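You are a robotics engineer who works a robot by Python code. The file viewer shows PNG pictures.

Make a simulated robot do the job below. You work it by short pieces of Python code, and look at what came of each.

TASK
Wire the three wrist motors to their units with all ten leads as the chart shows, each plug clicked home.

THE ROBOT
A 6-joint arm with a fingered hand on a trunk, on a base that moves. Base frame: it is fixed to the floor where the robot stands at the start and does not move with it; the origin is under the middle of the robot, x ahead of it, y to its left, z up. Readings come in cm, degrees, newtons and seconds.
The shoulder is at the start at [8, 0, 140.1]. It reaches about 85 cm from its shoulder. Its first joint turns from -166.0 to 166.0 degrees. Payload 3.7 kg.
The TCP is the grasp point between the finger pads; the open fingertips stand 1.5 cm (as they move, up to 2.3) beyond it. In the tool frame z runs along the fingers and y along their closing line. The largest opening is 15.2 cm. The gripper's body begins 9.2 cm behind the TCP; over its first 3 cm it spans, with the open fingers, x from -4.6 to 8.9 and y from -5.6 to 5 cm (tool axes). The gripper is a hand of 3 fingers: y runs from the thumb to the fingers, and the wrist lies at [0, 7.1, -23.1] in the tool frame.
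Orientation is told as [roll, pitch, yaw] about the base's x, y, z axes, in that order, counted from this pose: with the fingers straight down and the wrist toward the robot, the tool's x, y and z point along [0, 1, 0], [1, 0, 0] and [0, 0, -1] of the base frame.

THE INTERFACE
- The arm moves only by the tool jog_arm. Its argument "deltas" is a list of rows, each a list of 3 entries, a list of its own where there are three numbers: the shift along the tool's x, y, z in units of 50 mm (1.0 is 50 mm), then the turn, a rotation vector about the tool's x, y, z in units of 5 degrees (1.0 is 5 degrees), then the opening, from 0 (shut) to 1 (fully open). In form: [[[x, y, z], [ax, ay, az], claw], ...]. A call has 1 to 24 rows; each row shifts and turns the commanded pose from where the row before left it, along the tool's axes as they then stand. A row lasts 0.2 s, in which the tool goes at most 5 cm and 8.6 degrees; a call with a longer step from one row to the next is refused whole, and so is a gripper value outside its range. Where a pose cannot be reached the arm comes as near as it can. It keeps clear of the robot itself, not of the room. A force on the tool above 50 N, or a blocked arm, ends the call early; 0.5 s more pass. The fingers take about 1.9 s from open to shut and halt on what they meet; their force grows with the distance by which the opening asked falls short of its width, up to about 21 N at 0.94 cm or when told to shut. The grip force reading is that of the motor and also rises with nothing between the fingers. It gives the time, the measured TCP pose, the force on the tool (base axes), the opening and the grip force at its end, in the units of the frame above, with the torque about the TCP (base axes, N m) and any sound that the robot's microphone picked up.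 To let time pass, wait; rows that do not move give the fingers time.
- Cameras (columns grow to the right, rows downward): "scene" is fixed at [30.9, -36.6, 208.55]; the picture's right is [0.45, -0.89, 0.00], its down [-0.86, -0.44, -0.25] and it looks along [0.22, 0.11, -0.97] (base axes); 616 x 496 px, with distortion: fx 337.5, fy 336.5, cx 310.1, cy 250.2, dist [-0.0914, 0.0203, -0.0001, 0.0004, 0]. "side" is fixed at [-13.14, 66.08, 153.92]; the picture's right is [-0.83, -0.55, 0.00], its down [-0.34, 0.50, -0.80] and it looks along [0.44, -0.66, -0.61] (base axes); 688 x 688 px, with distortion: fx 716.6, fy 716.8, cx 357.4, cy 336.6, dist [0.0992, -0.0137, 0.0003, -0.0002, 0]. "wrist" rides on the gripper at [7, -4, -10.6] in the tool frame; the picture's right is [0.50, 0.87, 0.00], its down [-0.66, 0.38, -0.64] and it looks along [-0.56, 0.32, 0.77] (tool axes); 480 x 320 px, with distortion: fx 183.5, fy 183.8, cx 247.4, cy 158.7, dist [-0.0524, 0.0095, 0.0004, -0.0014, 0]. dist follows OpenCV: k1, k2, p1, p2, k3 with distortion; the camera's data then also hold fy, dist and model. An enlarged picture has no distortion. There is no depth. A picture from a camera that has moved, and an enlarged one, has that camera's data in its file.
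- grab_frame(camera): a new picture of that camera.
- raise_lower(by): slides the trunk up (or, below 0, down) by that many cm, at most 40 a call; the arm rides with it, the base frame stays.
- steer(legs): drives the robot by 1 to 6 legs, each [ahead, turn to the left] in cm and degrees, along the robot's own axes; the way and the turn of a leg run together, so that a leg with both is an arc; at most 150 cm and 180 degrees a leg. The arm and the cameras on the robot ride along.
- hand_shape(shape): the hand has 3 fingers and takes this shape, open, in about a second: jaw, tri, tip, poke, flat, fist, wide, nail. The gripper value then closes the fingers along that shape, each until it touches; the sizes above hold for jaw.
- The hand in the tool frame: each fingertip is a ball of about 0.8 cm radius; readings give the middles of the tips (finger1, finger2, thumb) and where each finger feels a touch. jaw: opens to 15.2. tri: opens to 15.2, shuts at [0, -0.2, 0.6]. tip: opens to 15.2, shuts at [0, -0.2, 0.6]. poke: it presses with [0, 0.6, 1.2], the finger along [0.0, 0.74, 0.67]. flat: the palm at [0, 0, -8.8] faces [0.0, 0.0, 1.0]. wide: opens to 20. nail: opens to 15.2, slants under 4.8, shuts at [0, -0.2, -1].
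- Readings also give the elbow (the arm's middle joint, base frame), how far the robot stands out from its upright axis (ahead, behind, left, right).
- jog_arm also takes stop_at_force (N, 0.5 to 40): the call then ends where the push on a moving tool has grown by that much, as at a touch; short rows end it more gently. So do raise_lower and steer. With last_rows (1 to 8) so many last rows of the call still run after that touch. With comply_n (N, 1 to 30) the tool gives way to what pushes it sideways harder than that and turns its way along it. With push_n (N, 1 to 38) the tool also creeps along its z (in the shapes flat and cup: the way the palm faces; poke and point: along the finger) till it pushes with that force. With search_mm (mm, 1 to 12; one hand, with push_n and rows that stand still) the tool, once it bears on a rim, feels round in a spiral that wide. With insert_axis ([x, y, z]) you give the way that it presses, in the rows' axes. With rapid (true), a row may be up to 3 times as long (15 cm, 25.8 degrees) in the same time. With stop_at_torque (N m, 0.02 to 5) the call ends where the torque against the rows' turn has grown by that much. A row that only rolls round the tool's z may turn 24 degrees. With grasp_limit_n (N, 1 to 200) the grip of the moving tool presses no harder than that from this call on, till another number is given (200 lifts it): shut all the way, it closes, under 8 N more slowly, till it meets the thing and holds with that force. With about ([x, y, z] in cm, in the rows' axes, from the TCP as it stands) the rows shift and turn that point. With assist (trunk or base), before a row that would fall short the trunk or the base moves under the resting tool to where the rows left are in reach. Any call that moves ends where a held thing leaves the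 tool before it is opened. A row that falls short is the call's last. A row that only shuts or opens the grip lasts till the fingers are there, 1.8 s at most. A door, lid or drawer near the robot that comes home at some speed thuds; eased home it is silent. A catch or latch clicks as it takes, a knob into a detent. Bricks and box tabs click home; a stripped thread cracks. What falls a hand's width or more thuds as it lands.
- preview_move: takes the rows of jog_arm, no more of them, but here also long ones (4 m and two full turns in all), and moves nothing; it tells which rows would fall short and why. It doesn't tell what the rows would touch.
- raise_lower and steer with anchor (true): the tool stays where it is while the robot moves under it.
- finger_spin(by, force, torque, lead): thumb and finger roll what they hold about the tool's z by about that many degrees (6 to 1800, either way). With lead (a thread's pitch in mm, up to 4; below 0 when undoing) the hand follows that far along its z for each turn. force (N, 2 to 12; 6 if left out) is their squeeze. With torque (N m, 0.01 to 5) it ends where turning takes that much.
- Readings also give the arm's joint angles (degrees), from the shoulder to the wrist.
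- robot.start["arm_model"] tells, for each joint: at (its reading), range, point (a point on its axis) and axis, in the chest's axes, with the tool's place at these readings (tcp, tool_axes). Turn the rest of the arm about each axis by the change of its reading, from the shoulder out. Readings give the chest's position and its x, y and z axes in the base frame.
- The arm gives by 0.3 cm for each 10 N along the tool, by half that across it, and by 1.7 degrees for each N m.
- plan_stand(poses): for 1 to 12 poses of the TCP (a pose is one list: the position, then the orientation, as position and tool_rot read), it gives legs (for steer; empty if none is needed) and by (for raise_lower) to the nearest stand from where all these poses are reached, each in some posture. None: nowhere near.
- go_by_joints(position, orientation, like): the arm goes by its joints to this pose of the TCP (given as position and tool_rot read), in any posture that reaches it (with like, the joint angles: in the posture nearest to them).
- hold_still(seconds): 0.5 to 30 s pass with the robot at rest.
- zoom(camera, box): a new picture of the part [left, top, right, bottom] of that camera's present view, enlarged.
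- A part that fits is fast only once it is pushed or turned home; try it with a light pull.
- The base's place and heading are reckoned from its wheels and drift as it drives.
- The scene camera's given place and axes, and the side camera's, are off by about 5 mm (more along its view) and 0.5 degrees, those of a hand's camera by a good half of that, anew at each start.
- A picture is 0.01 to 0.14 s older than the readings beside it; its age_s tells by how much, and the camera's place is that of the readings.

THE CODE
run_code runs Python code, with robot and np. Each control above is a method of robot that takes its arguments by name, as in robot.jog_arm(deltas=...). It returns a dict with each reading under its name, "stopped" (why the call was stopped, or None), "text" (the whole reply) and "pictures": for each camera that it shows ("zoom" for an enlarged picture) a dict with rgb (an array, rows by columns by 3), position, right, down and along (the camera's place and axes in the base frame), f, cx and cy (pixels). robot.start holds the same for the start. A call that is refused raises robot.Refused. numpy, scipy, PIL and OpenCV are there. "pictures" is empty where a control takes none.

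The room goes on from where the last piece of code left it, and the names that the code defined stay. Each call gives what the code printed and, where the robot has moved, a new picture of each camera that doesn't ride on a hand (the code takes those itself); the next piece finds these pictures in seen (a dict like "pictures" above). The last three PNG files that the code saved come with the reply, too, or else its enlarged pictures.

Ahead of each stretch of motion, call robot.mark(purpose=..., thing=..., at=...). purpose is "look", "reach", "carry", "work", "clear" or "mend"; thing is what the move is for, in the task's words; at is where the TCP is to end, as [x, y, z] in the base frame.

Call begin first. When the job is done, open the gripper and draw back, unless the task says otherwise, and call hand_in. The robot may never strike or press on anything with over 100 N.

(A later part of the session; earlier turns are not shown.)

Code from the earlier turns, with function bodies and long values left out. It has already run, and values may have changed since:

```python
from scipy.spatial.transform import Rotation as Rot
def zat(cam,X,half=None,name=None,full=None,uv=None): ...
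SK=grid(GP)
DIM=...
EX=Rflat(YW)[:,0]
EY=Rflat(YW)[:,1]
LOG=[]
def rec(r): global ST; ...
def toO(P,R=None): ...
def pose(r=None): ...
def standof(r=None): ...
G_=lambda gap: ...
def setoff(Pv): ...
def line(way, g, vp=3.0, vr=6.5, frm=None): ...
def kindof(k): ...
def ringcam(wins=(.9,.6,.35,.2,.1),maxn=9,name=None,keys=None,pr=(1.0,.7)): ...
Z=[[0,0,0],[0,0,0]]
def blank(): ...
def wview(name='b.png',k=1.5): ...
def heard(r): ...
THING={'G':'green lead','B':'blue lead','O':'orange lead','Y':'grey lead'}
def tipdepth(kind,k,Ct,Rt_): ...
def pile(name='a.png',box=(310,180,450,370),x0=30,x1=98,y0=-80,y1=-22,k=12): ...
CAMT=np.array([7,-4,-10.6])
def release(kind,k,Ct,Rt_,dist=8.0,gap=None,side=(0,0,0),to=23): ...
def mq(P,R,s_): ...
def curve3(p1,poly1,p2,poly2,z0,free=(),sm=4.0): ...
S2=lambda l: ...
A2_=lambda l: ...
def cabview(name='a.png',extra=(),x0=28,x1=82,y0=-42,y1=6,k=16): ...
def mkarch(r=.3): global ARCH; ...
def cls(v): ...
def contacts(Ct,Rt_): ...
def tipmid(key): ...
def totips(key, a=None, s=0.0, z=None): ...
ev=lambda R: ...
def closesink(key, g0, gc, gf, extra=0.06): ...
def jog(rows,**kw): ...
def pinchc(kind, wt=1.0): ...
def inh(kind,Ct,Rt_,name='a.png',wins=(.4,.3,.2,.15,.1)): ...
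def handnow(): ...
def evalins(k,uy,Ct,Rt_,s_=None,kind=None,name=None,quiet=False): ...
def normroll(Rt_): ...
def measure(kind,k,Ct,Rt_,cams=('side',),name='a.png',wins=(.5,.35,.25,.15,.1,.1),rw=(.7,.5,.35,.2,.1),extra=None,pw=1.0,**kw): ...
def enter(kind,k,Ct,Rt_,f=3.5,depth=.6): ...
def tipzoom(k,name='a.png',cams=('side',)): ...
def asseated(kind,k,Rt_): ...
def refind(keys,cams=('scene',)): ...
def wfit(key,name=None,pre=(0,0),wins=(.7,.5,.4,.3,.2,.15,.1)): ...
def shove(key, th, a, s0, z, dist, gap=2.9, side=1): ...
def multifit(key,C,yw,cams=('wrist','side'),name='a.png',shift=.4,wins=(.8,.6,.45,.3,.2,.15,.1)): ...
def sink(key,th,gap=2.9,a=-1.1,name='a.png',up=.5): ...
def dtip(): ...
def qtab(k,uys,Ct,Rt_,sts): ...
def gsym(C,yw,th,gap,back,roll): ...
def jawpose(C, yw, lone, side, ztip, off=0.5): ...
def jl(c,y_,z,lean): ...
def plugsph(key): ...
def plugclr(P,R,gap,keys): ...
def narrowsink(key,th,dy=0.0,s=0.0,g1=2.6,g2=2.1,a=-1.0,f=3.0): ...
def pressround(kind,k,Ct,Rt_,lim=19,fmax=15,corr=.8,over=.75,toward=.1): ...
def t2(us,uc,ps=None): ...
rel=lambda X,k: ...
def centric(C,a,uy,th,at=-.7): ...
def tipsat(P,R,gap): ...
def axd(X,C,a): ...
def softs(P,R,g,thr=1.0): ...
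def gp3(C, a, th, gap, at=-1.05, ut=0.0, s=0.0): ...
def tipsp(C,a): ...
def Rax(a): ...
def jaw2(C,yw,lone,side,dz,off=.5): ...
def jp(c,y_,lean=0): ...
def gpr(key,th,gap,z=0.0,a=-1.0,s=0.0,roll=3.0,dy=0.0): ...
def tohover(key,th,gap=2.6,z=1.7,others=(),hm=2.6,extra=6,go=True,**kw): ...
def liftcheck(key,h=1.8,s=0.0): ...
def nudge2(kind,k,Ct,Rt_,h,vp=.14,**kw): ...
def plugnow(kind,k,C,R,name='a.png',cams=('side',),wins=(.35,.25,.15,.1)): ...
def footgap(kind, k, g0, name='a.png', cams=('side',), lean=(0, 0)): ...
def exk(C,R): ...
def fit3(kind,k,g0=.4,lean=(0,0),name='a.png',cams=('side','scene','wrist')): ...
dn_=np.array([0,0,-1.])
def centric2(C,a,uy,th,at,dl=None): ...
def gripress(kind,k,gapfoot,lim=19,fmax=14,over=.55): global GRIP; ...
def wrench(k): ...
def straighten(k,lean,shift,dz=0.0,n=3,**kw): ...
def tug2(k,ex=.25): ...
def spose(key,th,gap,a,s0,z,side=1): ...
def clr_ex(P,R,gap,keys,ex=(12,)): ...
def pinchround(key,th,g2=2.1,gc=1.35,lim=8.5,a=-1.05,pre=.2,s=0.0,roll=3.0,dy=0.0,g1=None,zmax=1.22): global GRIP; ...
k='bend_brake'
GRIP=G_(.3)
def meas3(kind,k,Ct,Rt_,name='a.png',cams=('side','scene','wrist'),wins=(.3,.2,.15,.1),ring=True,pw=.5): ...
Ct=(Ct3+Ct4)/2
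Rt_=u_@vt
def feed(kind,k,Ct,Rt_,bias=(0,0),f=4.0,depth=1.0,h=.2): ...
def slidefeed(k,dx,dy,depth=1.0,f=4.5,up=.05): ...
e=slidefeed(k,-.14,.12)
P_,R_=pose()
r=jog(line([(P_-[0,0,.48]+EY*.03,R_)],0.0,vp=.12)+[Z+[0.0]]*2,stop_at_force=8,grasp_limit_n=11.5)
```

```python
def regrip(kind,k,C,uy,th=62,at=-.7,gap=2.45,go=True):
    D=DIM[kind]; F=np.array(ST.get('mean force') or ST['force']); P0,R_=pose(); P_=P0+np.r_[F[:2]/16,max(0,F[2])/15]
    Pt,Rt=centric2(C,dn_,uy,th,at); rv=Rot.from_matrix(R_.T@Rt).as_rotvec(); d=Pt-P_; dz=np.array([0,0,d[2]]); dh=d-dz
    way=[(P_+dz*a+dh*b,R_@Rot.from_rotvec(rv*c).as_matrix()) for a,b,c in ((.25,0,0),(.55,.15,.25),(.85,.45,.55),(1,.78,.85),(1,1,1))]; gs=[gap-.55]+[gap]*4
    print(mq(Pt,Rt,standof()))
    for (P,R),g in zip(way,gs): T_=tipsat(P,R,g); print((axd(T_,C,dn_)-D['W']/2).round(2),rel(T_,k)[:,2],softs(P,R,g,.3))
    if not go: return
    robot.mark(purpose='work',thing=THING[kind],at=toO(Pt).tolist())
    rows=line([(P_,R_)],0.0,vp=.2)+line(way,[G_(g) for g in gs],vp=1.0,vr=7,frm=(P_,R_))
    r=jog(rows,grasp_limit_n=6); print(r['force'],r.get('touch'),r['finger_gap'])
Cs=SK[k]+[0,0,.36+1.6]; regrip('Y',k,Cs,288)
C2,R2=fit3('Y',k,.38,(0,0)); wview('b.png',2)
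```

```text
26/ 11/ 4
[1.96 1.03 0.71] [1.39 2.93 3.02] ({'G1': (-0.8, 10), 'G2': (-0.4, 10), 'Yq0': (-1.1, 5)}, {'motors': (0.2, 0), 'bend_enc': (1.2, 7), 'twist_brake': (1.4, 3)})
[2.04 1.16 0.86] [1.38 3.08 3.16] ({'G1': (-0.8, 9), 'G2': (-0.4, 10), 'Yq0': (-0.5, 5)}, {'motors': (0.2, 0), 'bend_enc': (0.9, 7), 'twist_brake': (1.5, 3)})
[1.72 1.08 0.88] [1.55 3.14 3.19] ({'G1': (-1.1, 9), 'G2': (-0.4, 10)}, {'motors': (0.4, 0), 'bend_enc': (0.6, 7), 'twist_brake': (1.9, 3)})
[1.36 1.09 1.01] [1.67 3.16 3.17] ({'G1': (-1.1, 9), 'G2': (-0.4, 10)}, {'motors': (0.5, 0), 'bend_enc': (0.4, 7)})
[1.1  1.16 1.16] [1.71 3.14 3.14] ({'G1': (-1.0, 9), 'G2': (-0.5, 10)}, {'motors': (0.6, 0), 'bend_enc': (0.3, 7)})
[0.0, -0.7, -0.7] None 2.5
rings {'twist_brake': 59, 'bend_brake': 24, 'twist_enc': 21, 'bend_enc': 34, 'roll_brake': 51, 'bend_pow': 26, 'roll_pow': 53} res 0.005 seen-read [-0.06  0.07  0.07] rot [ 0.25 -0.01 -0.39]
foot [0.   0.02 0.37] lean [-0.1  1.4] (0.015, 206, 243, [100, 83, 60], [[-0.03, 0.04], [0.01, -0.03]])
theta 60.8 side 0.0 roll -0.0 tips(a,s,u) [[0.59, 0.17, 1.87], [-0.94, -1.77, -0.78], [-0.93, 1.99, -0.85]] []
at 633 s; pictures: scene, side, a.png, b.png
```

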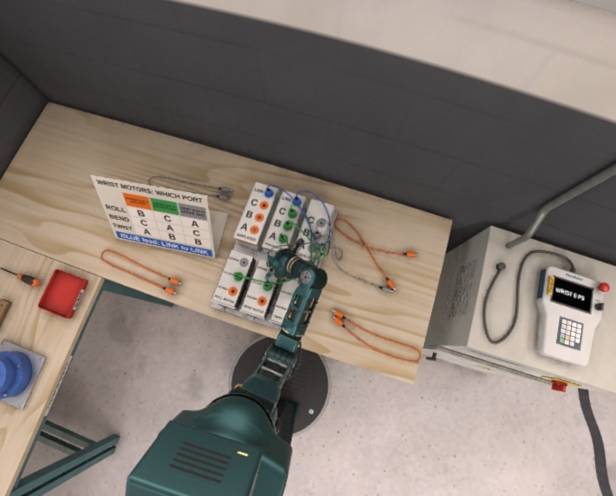

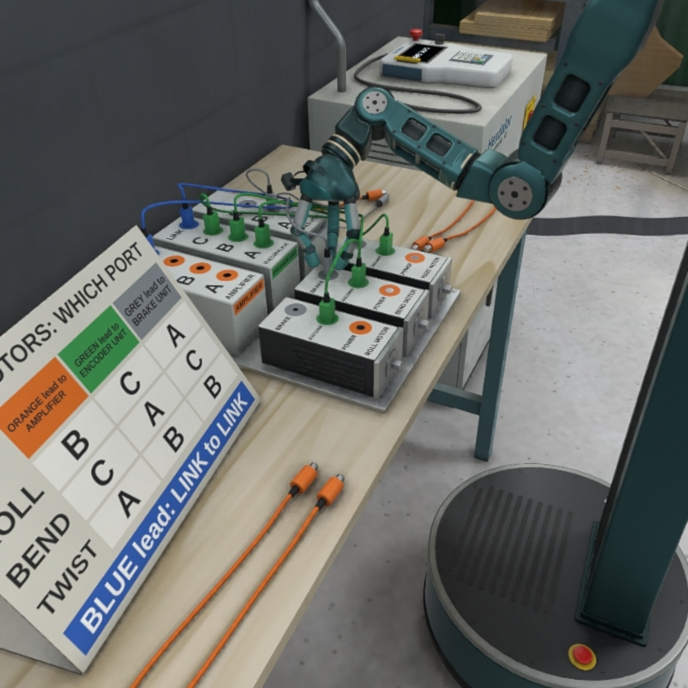

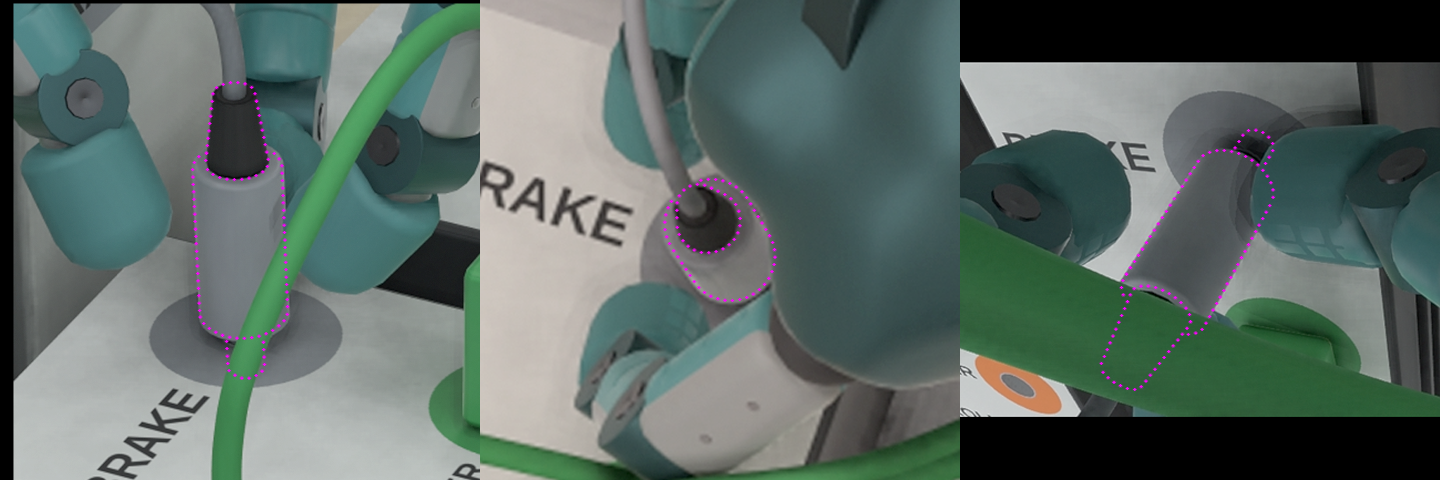

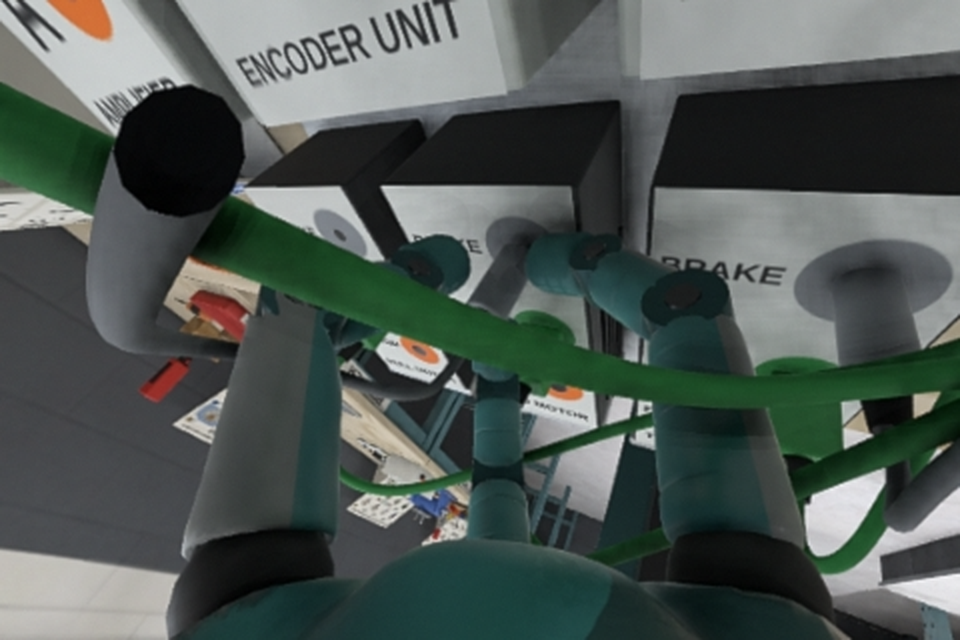

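```python
def gripress(kind,k,C,R,lim=19,fmax=15,over=.95):
    global GRIP
    GRIP=G_(.3); P_,R_=pose(); gapfoot=rel(C+R[:,0]*DIM[kind]['L']/2,k)[2]; robot.mark(purpose='work',thing=THING[kind],at=toO(P_-[0,0,gapfoot]).tolist())
    f=np.cross(R_[:,2],ev(R_)); d=f*((SK[k]-P_)@f)*.8
    r=jog(line([(P_+d,R_)],0.0,vp=1)+[Z+[0.0]]*2,grasp_limit_n=lim); print('grip',wrench(k),r['finger_force'],dtip(),r.get('touch'),heard(r))
    F=np.array(r.get('mean force',r['force'])); P_,R_=pose(); lat=F*[1,1,0]/25
    r=jog(line([(P_+lat-[0,0,.15],R_),(P_+lat-[0,0,gapfoot+over],R_)],0.0,vp=.15),stop_at_force=fmax); print('pressed',wrench(k),r['finger_force'],dtip(),heard(r)); return bool(heard(r))
ok=gripress('Y',k,C2,R2)
C2,R2=fit3('Y',k,.1 if ok else .35,(0,0))
```

```text
grip (array([ 0.6, -2.3,  0.2]), array([ 0.,  2., -1.])) 16.6 2.26 [[0.9, 0.53, 1.06], [-0.81, 0.56, 0.48], [0.0, -0.85, 0.52]] []
STOPPED: stopped in row 10: the force on the tool changed by as much as was ask
pressed (array([-0.2, -1.1,  2.9]), array([-9., -2.,  1.])) 16.9 2.26 ['heard: snap']
rings {'twist_brake': 58, 'bend_brake': 16, 'twist_enc': 32, 'bend_enc': 30, 'roll_brake': 72} res 0.006 seen-read [ 0.05  0.05 -0.05] rot [ 0.12  0.26 -0.34]
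foot [ 0.01 -0.01  0.01] lean [ 1.5 -2.5] (0.021, 174, 216, [79, 73, 64], [[0.01, 0.01], [-0.01, 0.03]])
theta 65.1 side 0.5 roll -0.2 tips(a,s,u) [[0.2, 0.06, 1.32], [-0.59, -1.14, -0.58], [-0.6, 1.12, -0.61]] [([0.44, 0.06, 0.79], 86), ([-0.59, -0.76, -0.32], -23), ([-0.52, 0.7, -0.27], -21)]
at 638 s; pictures: scene, side, a.png
```

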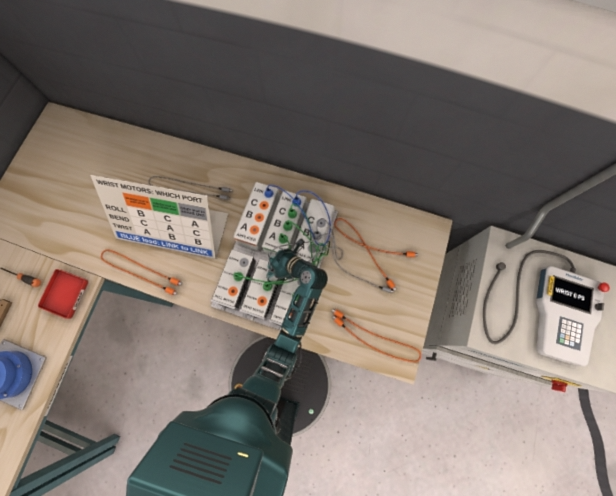

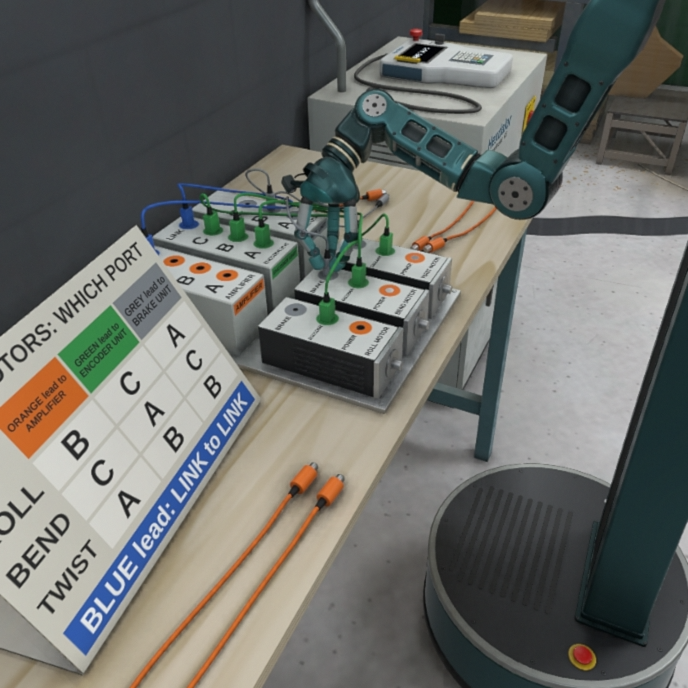

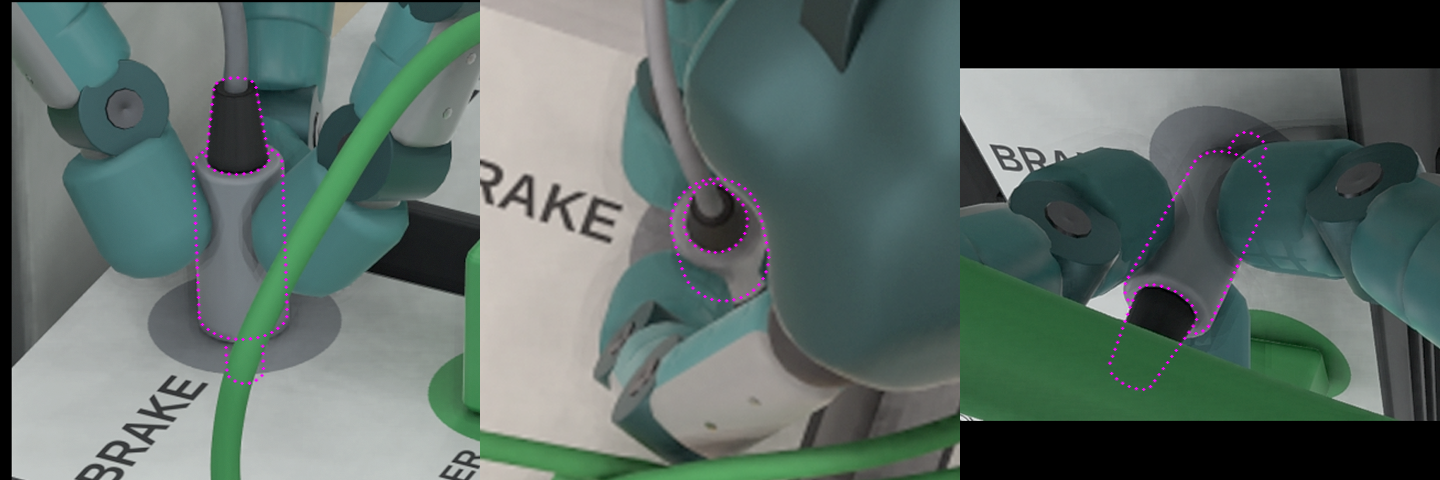

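```python
def tug2(kind,k,ex=.3):
    P_,R_=pose(); F=np.array(ST.get('mean force') or ST['force']); d=max(0,F[2])/13; lat=F*[1,1,0]/20
    r=jog(line([(P_+lat+[0,0,d],R_),(P_+lat+[0,0,d+ex],R_)],0.0,vp=[.3,.15])+[Z+[0.0]]*2); F=r.get('mean force',r['force']); print('tug',F,heard(r))
    C2,R2=fit3(kind,k,.1,(0,0)); return F[2],rel(C2+R2[:,0]*DIM[kind]['L']/2,k)[2],C2,R2
fz,g,C2,R2=tug2('Y',k); print(fz,g)
cam=pose()[0]+pose()[1]@CAMT
zat('side',cam+[-4,0,0],half=70,name='b.png'); zat('scene',cam+[-2,0,0],half=40,name='c.png')
```

```text
tug [0.38, -1.49, -0.86] []
rings {'twist_brake': 59, 'bend_brake': 21, 'twist_enc': 31, 'bend_enc': 28, 'roll_brake': 72} res 0.006 seen-read [ 0.1  -0.05  0.06] rot [ 0.2   0.32 -0.45]
foot [ 0.01 -0.    0.01] lean [ 1.  -2.4] (0.015, 173, 207, [76, 72, 59], [[-0.0, 0.01], [-0.01, 0.04]])
theta 64.9 side -0.1 roll 0.1 tips(a,s,u) [[0.28, 0.1, 1.32], [-0.7, -1.14, -0.58], [-0.69, 1.11, -0.62]] [([0.2, 0.01, 0.79], 89), ([-0.67, -0.76, -0.34], -24), ([-0.6, 0.79, -0.24], -17)]
-0.86 0.01
at 639 s; pictures: scene, side, a.png, b.png, c.png
```

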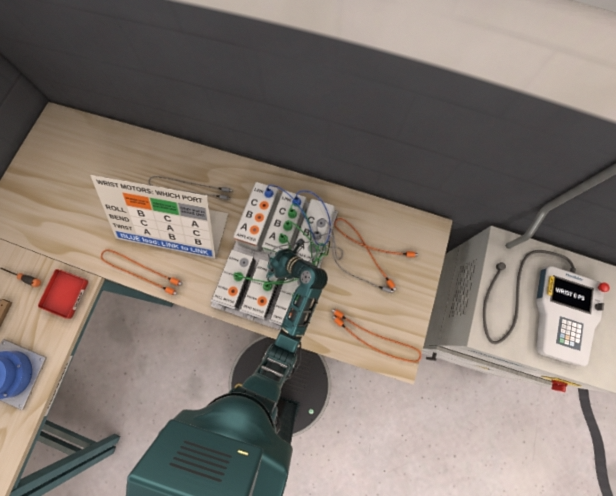

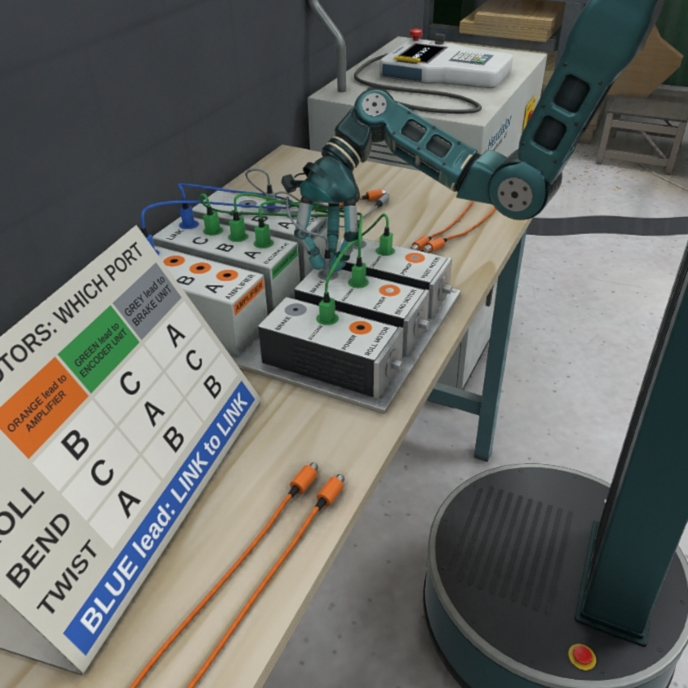

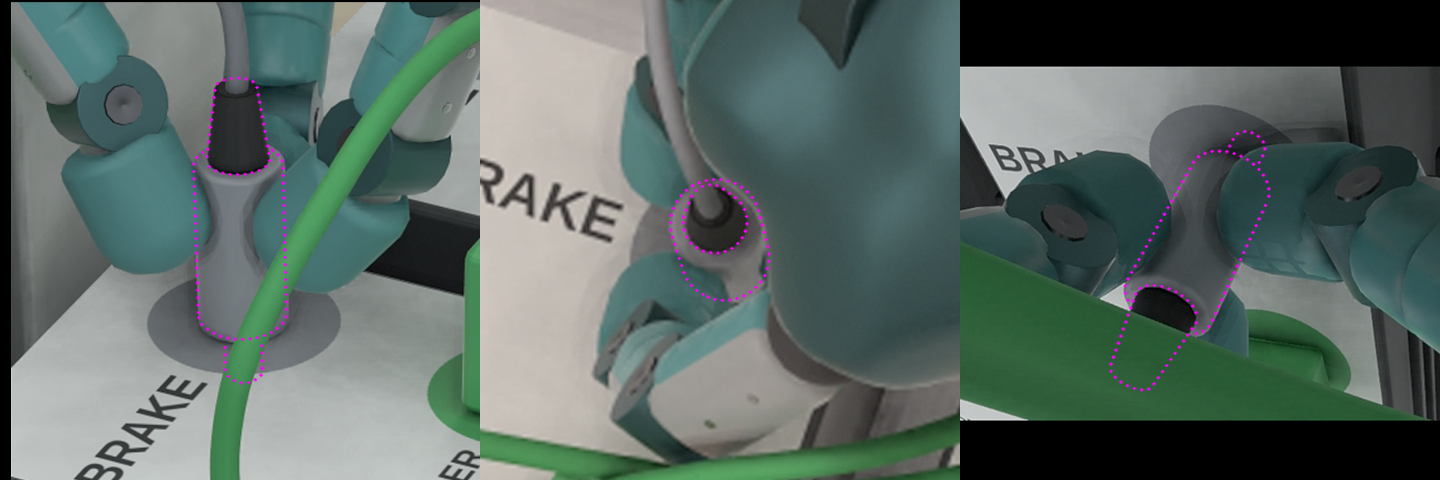

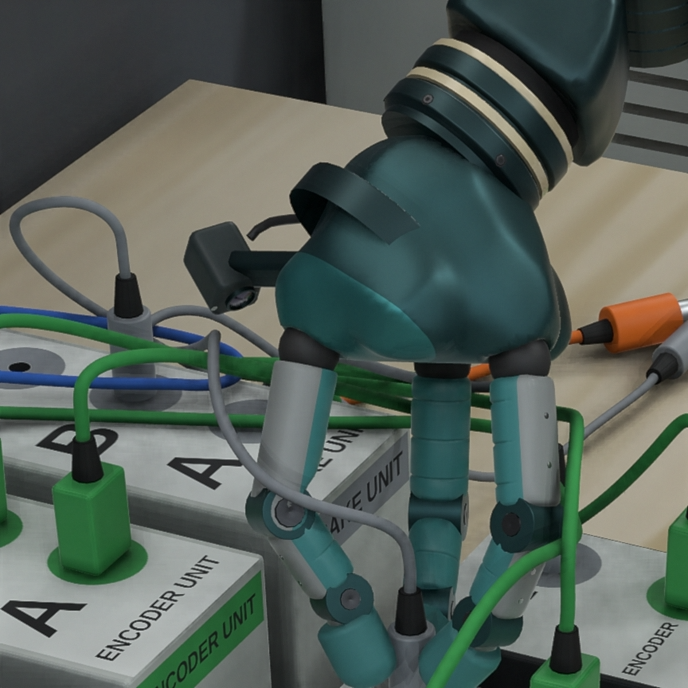

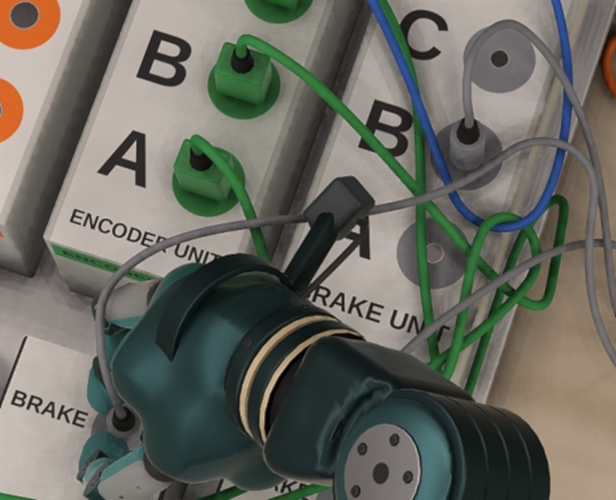

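```python
P_,R_=pose(); r=jog(line([(P_+[0,0,.24],R_)],0.0,vp=.12)+[Z+[0.0]]*2); F=r['mean force']; print(F,heard(r))
C2,R2=fit3('Y',k,.1,(0,0)); g=rel(C2+R2[:,0]*1.6,k)[2]
if F[2]<-1.5 and g<.2:
    P_,R_=pose(); Ct,Rt_=R_.T@(C2-P_),normroll(R_.T@R2)
    release('Y',k,Ct,Rt_,dist=11,gap=2.6,side=(0,.5,1.5),to=30)
    pile('b.png',x0=38,x1=90,y0=-72,y1=-8,k=14); zat('side',SK[k]+[5,-5,8],half=100,name='c.png')
```

```text
[0.32, -2.67, -2.01] []
rings {'twist_brake': 59, 'bend_brake': 25, 'twist_enc': 23, 'bend_pow': 40, 'roll_pow': 59} res 0.005 seen-read [-0.1  -0.02  0.13] rot [ 0.11  0.18 -0.58]
foot [ 0.02 -0.02  0.31] lean [ 1.5 -2.9] (0.02, 148, 178, [74, 70, 34], [[-0.05, 0.02], [0.02, -0.04]])
theta 65.6 side 0.3 roll -0.1 tips(a,s,u) [[0.23, 0.09, 1.27], [-0.72, -1.16, -0.65], [-0.73, 1.1, -0.69]] [([0.35, 0.06, 0.74], 85), ([-0.7, -0.75, -0.4], -28), ([-0.68, 0.83, -0.39], -25)]
at 640 s; pictures: scene, side, a.png
```

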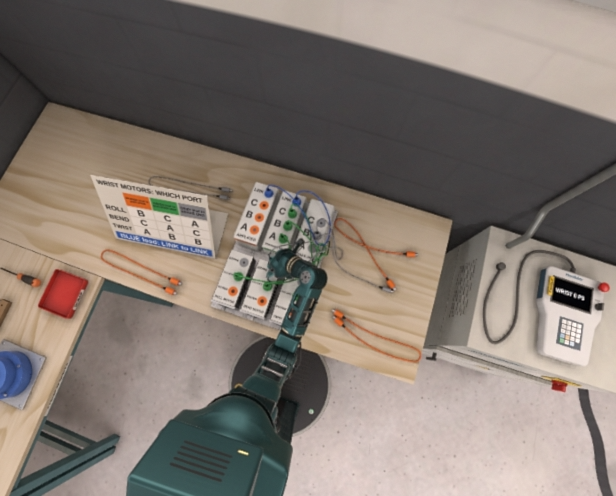

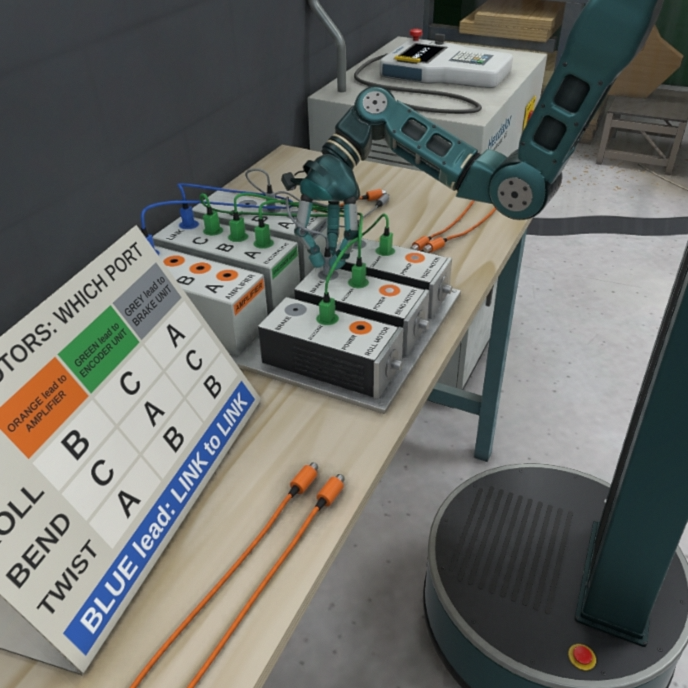

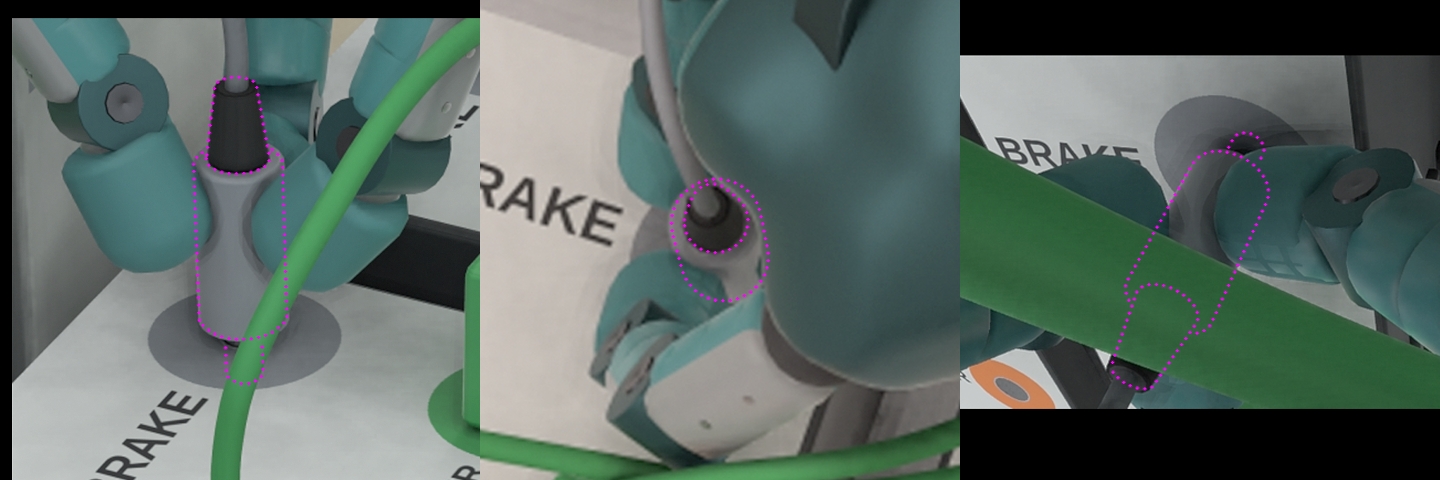

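```python
print(wrench(k))
P_,R_=pose(); pv=SK[k]-[0,0,.3]; rv=np.radians(-3.0)*EX-np.radians(1.3)*EY; Rr=Rot.from_rotvec(rv).as_matrix()
P1=pv+Rr@(P_-pv)-EY*.15+EX*.03-[0,0,.3]; R1=Rr@R_
r=jog(line([(P1,R1)],0.0,vp=.15,vr=2)+[Z+[0.0]]*2); print(wrench(k),heard(r)); C2,R2=fit3('Y',k,.2,(0,0))
```

```text
(array([-0.1, -2.7, -2. ]), array([-6., -5.,  2.]))
(array([ 0. , -1.2,  0.2]), array([ 1., -1.,  3.])) []
rings {'twist_brake': 58, 'bend_brake': 15, 'twist_enc': 10, 'bend_enc': 17, 'roll_brake': 57, 'bend_pow': 38, 'roll_pow': 72} res 0.005 seen-read [-0.07  0.08 -0.19] rot [ 0.08  0.13 -0.44]
foot [0.02 0.   0.36] lean [ 0.5 -0.7] (0.011, 149, 173, [74, 27, 72], [[0.02, -0.01], [-0.02, 0.02]])
theta 66.3 side 0.3 roll -0.1 tips(a,s,u) [[0.36, 0.04, 1.21], [-0.64, -1.15, -0.61], [-0.64, 1.1, -0.64]] [([0.28, 0.07, 0.7], 84), ([-0.67, -0.86, -0.31], -20), ([-0.6, 0.8, -0.37], -25)]
at 641 s; pictures: scene, side, a.png
```

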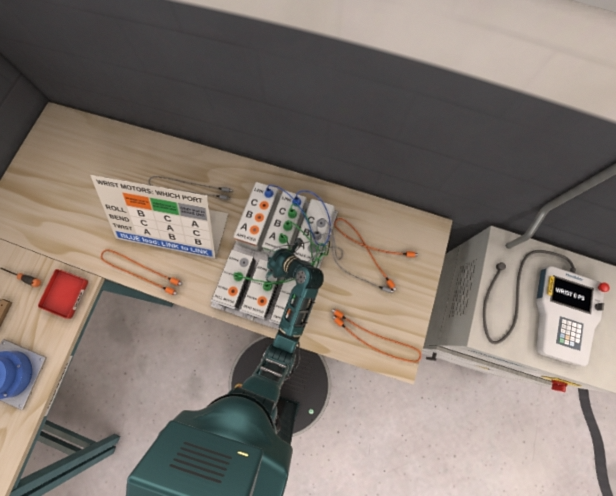

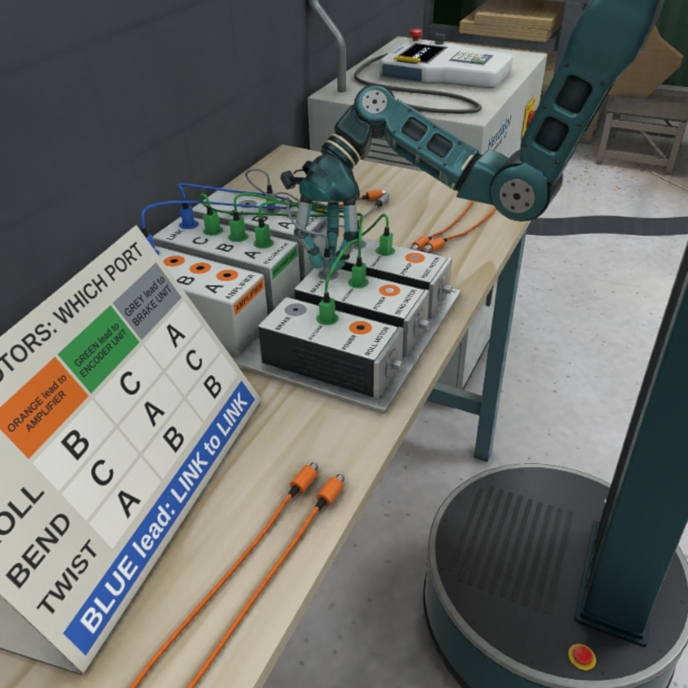

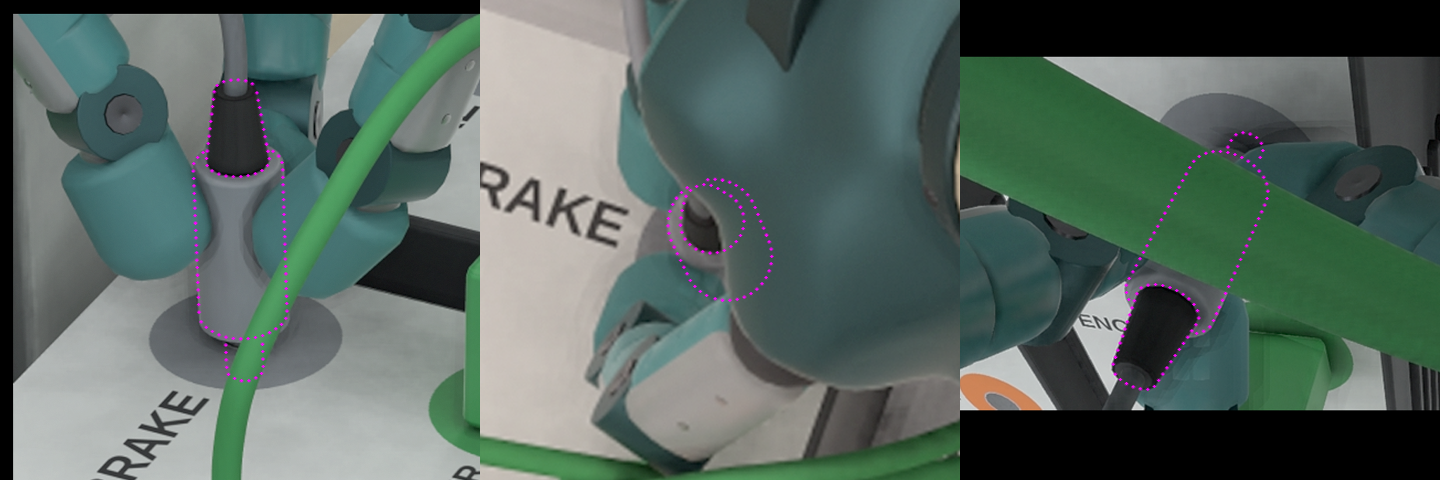

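```python
for i in range(3):
    P_,R_=pose(); r=jog(line([(P_-[0,0,.4],R_)],0.0,vp=.14)+[Z+[0.0]]*2); print(wrench(k),heard(r)); h_=heard(r); C2,R2=fit3('Y',k,.05 if h_ else .3,(0,0))
    if h_ or r['mean force'][2]>14: break
```

```text
(array([ 0.2, -0.3,  6.6]), array([-0.,  2., -3.])) []
rings {'twist_brake': 58, 'bend_brake': 16, 'twist_enc': 15, 'bend_enc': 14, 'roll_brake': 44, 'bend_pow': 38, 'roll_pow': 72} res 0.006 seen-read [0.14 0.03 0.04] rot [ 0.09  0.11 -0.61]
foot [ 0.02 -0.02  0.34] lean [ 0.5 -2.3] (0.012, 149, 172, [73, 28, 71], [[0.02, -0.01], [-0.02, 0.02]])
theta 67.6 side -0.1 roll 0.0 tips(a,s,u) [[0.21, 0.03, 1.31], [-0.56, -1.15, -0.6], [-0.55, 1.1, -0.63]] [([0.15, 0.1, 0.78], 83), ([-0.6, -0.79, -0.4], -27), ([-0.54, 0.73, -0.32], -24)]
(array([-0.2,  0.2,  8.2]), array([ 0.,  1., -3.])) []
rings {'twist_brake': 59, 'bend_brake': 15, 'twist_enc': 20, 'bend_pow': 38, 'roll_pow': 72} res 0.005 seen-read [-0.09 -0.02 -0.  ] rot [ 0.03  0.23 -0.58]
foot [ 0.01 -0.01 -0.01] lean [ 0.8 -2.7] (0.011, 118, 144, [78, 30, 36], [[0.01, -0.0], [-0.02, 0.02]])
theta 68.0 side 0.1 roll -0.1 tips(a,s,u) [[0.22, 0.03, 1.31], [-0.54, -1.15, -0.59], [-0.54, 1.1, -0.63]] [([0.18, 0.11, 0.76], 82), ([-0.53, -0.82, -0.39], -26), ([-0.5, 0.68, -0.28], -22)]
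(array([-1.7,  0.6, 15.6]), array([-16.,  -4.,  -2.])) []
rings {'twist_brake': 59, 'bend_brake': 14, 'twist_enc': 22, 'bend_pow': 38, 'roll_pow': 72} res 0.006 seen-read [ 0.01  0.02 -0.04] rot [ 0.15  0.13 -0.43]
foot [ 0.01 -0.   -0.02] lean [ 0.7 -2.6] (0.011, 125, 145, [79, 31, 35], [[0.01, -0.01], [-0.03, 0.02]])
theta 68.0 side 0.2 roll -0.1 tips(a,s,u) [[0.32, -0.02, 1.33], [-0.43, -1.14, -0.57], [-0.43, 1.11, -0.61]] [([0.43, 0.15, 0.79], 79), ([-0.45, -0.79, -0.34], -23), ([-0.42, 0.78, -0.31], -21)]
at 644 s; pictures: scene, side, a.png
```

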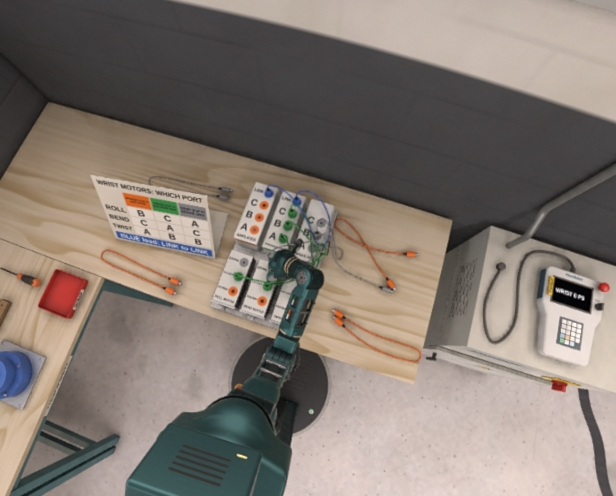

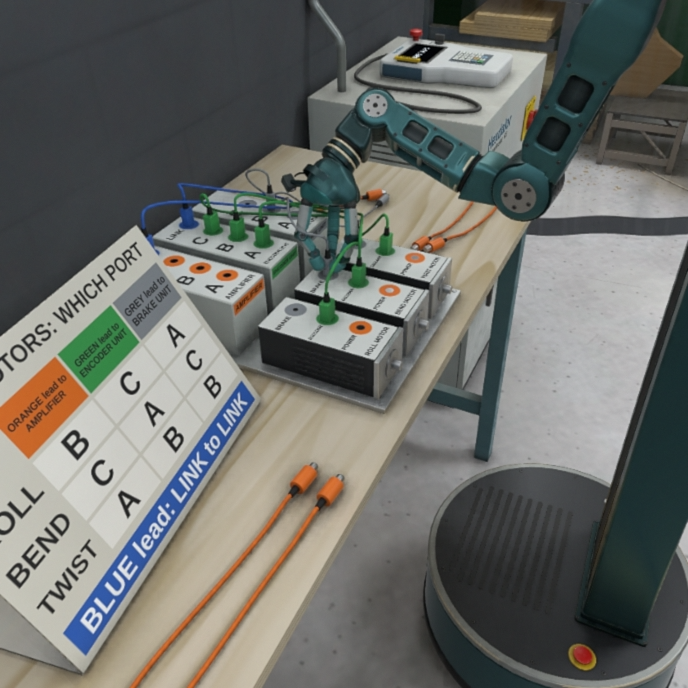

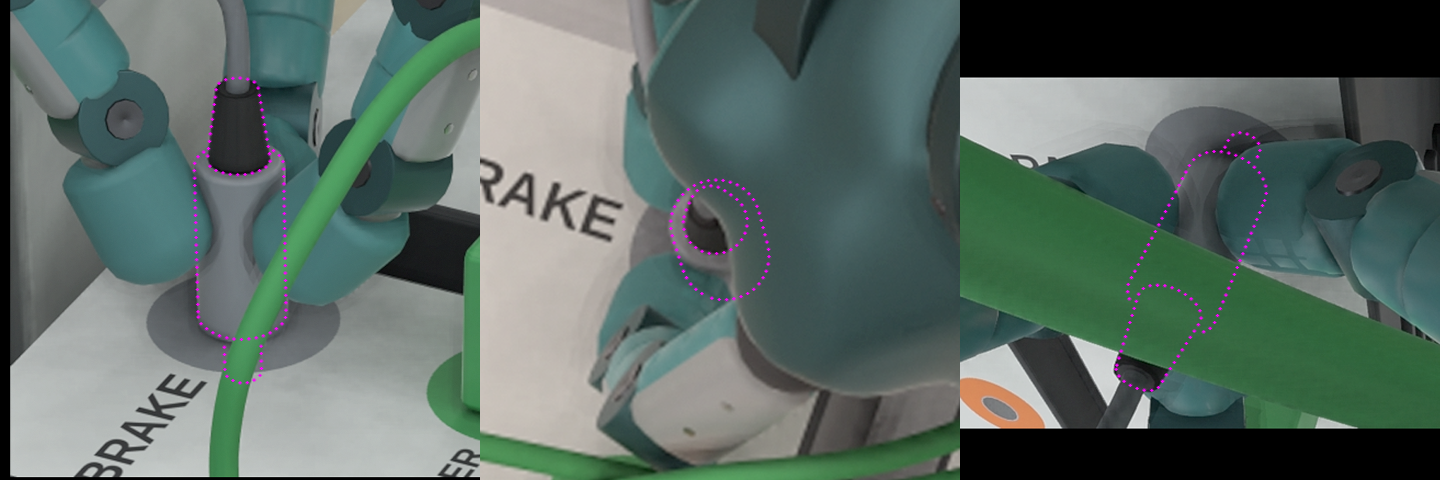

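```python
for i,l in enumerate(LOG):
    if 'snap' in l['text'] or 'click' in l['text']:
        print('---',i,[x for x in l['text'].split('\n') if 'heard' in x])
        for j in range(i-1,min(i+4,len(LOG))):
            m=LOG[j]; print(j,m['time'],m['position'],m.get('mean force',m['force']),m['finger_gap'],m['finger_force'],(m['stopped'] or '')[:20])
blank()
```

```text
--- 10 ['heard: snap']
9 35.1 [39.66, -26.82, 93.31] [-0.7, -0.8, -2.8] 1.53 21.2 stopped in row 12: t
10 37.9 [39.71, -26.82, 92.47] [-3.7, -0.5, 8.4] 1.54 20.5 
11 39.8 [39.76, -26.71, 92.65] [-0.6, -1.0, -9.4] 1.52 21.2 
12 43.3 [36.84, -27.18, 100.3] [0.5, -0.7, -0.1] 3.99 0.0 
13 44.6 [36.78, -27.2, 106.28] [-0.5, 0.6, 0.5] 3.99 0.1 
--- 23 ['heard: snap']
22 66.2 [70.55, -11.24, 96.32] [-0.4, 0.0, 0.1] 1.55 20.8 stopped in row 6: th
23 68.5 [70.39, -11.3, 95.53] [-3.9, -0.7, 10.5] 1.59 21.0 
24 70.2 [70.46, -11.22, 95.68] [-1.97, 0.09, -2.21] 1.54 20.5 
25 72.9 [67.44, -11.48, 104.2] [0.7, 0.3, -0.1] 3.41 0.0 
26 76.2 [54.69, -41.25, 87.16] [0.6, -0.7, 0.1] 3.41 0.0 
--- 33 ['heard: snap']
32 92.5 [68.71, -0.54, 96.15] [-0.9, -0.3, 2.9] 1.53 21.6 
33 94.8 [68.7, -0.52, 95.5] [-3.2, -1.1, 14.4] 1.55 21.3 
34 96.7 [68.82, -0.53, 95.45] [-1.8, -1.04, 0.42] 1.53 14.8 
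35 98.4 [68.88, -0.46, 95.49] [-0.18, 0.2, -6.73] 1.47 21.3 stopped in row 5: th
36 101.1 [65.63, -1.11, 103.99] [-0.5, 0.3, -0.3] 3.77 0.0 
--- 53 ['heard: snap']
52 159.7 [65.25, -12.0, 96.35] [0.1, -0.8, 3.6] 2.12 20.8 
53 162.0 [65.22, -11.9, 95.61] [-2.3, 0.0, 15.1] 2.19 20.7 
54 164.2 [65.26, -12.0, 95.68] [0.0, -0.6, -1.1] 2.14 21.0 stopped in row 8: th
55 166.9 [62.18, -12.48, 104.04] [-0.3, -0.1, 0.0] 4.03 0.0 
56 172.2 [76.77, -35.99, 90.92] [-1.4, -0.2, -0.1] 4.03 0.1 
--- 65 ['heard: snap']
64 198.0 [36.53, -5.39, 93.33] [-1.6, -0.1, 3.2] 1.75 20.7 
65 200.1 [36.45, -5.35, 92.54] [-4.7, -1.8, 13.1] 1.78 20.1 
66 202.0 [36.45, -5.36, 92.83] [0.0, -0.7, -1.2] 1.7 20.9 stopped in row 7: th
67 204.7 [33.26, -5.84, 101.27] [-0.4, 0.3, 0.3] 3.91 0.1 
68 209.9 [47.79, -42.01, 104.12] [-0.5, -0.1, -0.1] 3.91 0.0 
--- 77 ['heard: snap']
76 231.5 [60.21, -12.72, 96.1] [-0.5, 0.6, 3.2] 1.94 20.6 
77 233.8 [60.33, -12.78, 95.42] [-3.1, -0.8, 12.1] 2.01 20.9 
78 235.9 [60.29, -12.91, 95.56] [1.5, 2.38, -2.48] 1.95 21.5 
79 238.6 [57.24, -13.7, 104.27] [0.2, -0.4, -0.5] 3.96 0.0 
80 243.8 [48.09, -36.89, 106.22] [-0.1, 0.8, 0.2] 3.96 0.0 
--- 95 ['heard: snap']
94 307.6 [55.43, -13.43, 95.81] [-0.2, 0.0, 1.5] 1.59 21.4 stopped in row 8: th
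95 309.6 [55.46, -13.37, 95.07] [0.8, 0.2, 13.2] 1.6 21.0 
96 311.3 [55.56, -13.47, 95.37] [1.14, 0.2, -7.51] 1.59 21.6 
97 315.3 [53.44, -13.94, 104.14] [-0.4, 0.0, -0.2] 2.85 0.1 
98 318.1 [62.29, -12.71, 99.13] [-0.3, 0.0, 0.1] 2.29 0.1 
--- 124 ['heard: snap']
123 381.2 [38.24, -15.98, 93.33] [0.3, 0.2, 0.8] 1.59 20.6 stopped in row 8: th
124 383.1 [38.2, -15.94, 92.78] [-0.8, -0.2, 10.9] 1.6 20.8 
125 384.5 [38.47, -16.02, 92.88] [-0.48, 0.35, -7.35] 1.57 21.3 
126 388.1 [35.01, -16.33, 101.6] [0.5, 0.1, -0.8] 3.29 0.0 
127 393.5 [50.47, -38.21, 106.17] [0.1, -0.1, -0.3] 2.98 0.1 
--- 162 ['heard: snap']
161 458.8 [47.48, -27.21, 92.46] [0.05, -0.61, 7.87] 1.43 18.8 
162 460.5 [47.41, -27.35, 91.93] [0.9, -0.1, 13.5] 1.44 18.6 
163 461.9 [47.49, -27.16, 92.02] [0.69, -2.51, -6.38] 1.39 19.0 
164 464.9 [48.63, -30.59, 103.01] [0.5, 0.3, -0.1] 2.95 0.1 
165 467.7 [56.94, -61.79, 87.42] [-0.5, -0.6, 0.3] 2.95 0.1 
--- 227 ['heard: snap']
226 587.7 [64.05, -23.95, 96.03] [-1.2, -4.9, 13.2] 1.43 19.3 
227 589.2 [63.94, -23.78, 95.88] [0.4, -3.43, 7.29] 1.41 18.9 
228 590.9 [63.96, -23.75, 95.88] [0.59, -2.0, 0.25] 1.45 18.9 
229 592.2 [63.91, -23.94, 96.0] [-0.2, -2.55, -3.67] 1.44 19.4 
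230 595.9 [63.88, -28.16, 106.13] [-0.9, -0.3, 0.1] 3.09 0.1 
--- 248 ['heard: snap']
247 634.9 [45.48, -15.23, 93.01] [0.89, -2.24, 0.17] 1.03 16.6 
248 637.8 [45.71, -15.27, 92.57] [0.0, -1.1, 2.9] 1.03 16.9 stopped in row 10: t
249 638.8 [45.59, -15.22, 92.61] [0.38, -1.49, -0.86] 1.02 11.2 
250 639.7 [45.68, -15.18, 92.82] [0.32, -2.67, -2.01] 1.0 15.9 
251 640.6 [45.71, -15.18, 93.01] [0.21, -1.19, 0.16] 0.95 10.5
at 644 s; pictures: a.png
```

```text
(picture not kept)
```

```python
P_,R_=pose(); Ct,Rt_=R_.T@(C2-P_),normroll(R_.T@R2)
robot.mark(purpose='mend',thing='grey lead',at=toO(P_+[0,0,1.9]).tolist())
r=jog(line([(P_+[0,0,1.05]-EX*.06,R_)],0.0,vp=.3)); print(wrench(k))
P_,R_=pose(); r=jog(line([(P_+[0,0,1.65],R_)],0.0,vp=.25),stop_at_force=9); print(wrench(k),heard(r),r['finger_force'],dtip())
Ct,Rt_=meas3('Y',k,Ct,Rt_,wins=(.45,.3,.2,.15,.1)); tipzoom(k,'b.png')
```

```text
(array([ 3.1,  0.5, -0.3]), array([-2.,  8.,  1.]))
(array([-1.1, -1.2, -0.4]), array([ 8., -6., -5.])) ['heard: pop'] 10.2 2.26
rings {'twist_brake': 58, 'bend_brake': 25, 'twist_enc': 52, 'bend_enc': 11, 'roll_brake': 72, 'bend_pow': 45, 'roll_pow': 51} res 0.005 seen-read [-0.04 -0.13  0.04] rot [ 0.17  0.11 -0.46]
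tip [-0.    0.1   0.63] lean [ 1.2 -5.4] (0.016, 172, 215, [99, 26, 90], [[0.03, 0.01], [-0.01, 0.02]])
theta 70.9 side -0.6 roll 0.2 tips(a,s,u) [[0.02, 0.09, 1.24], [-0.56, -1.18, -0.69], [-0.53, 1.07, -0.73]]
at 651 s; pictures: scene, side, a.png, b.png
```

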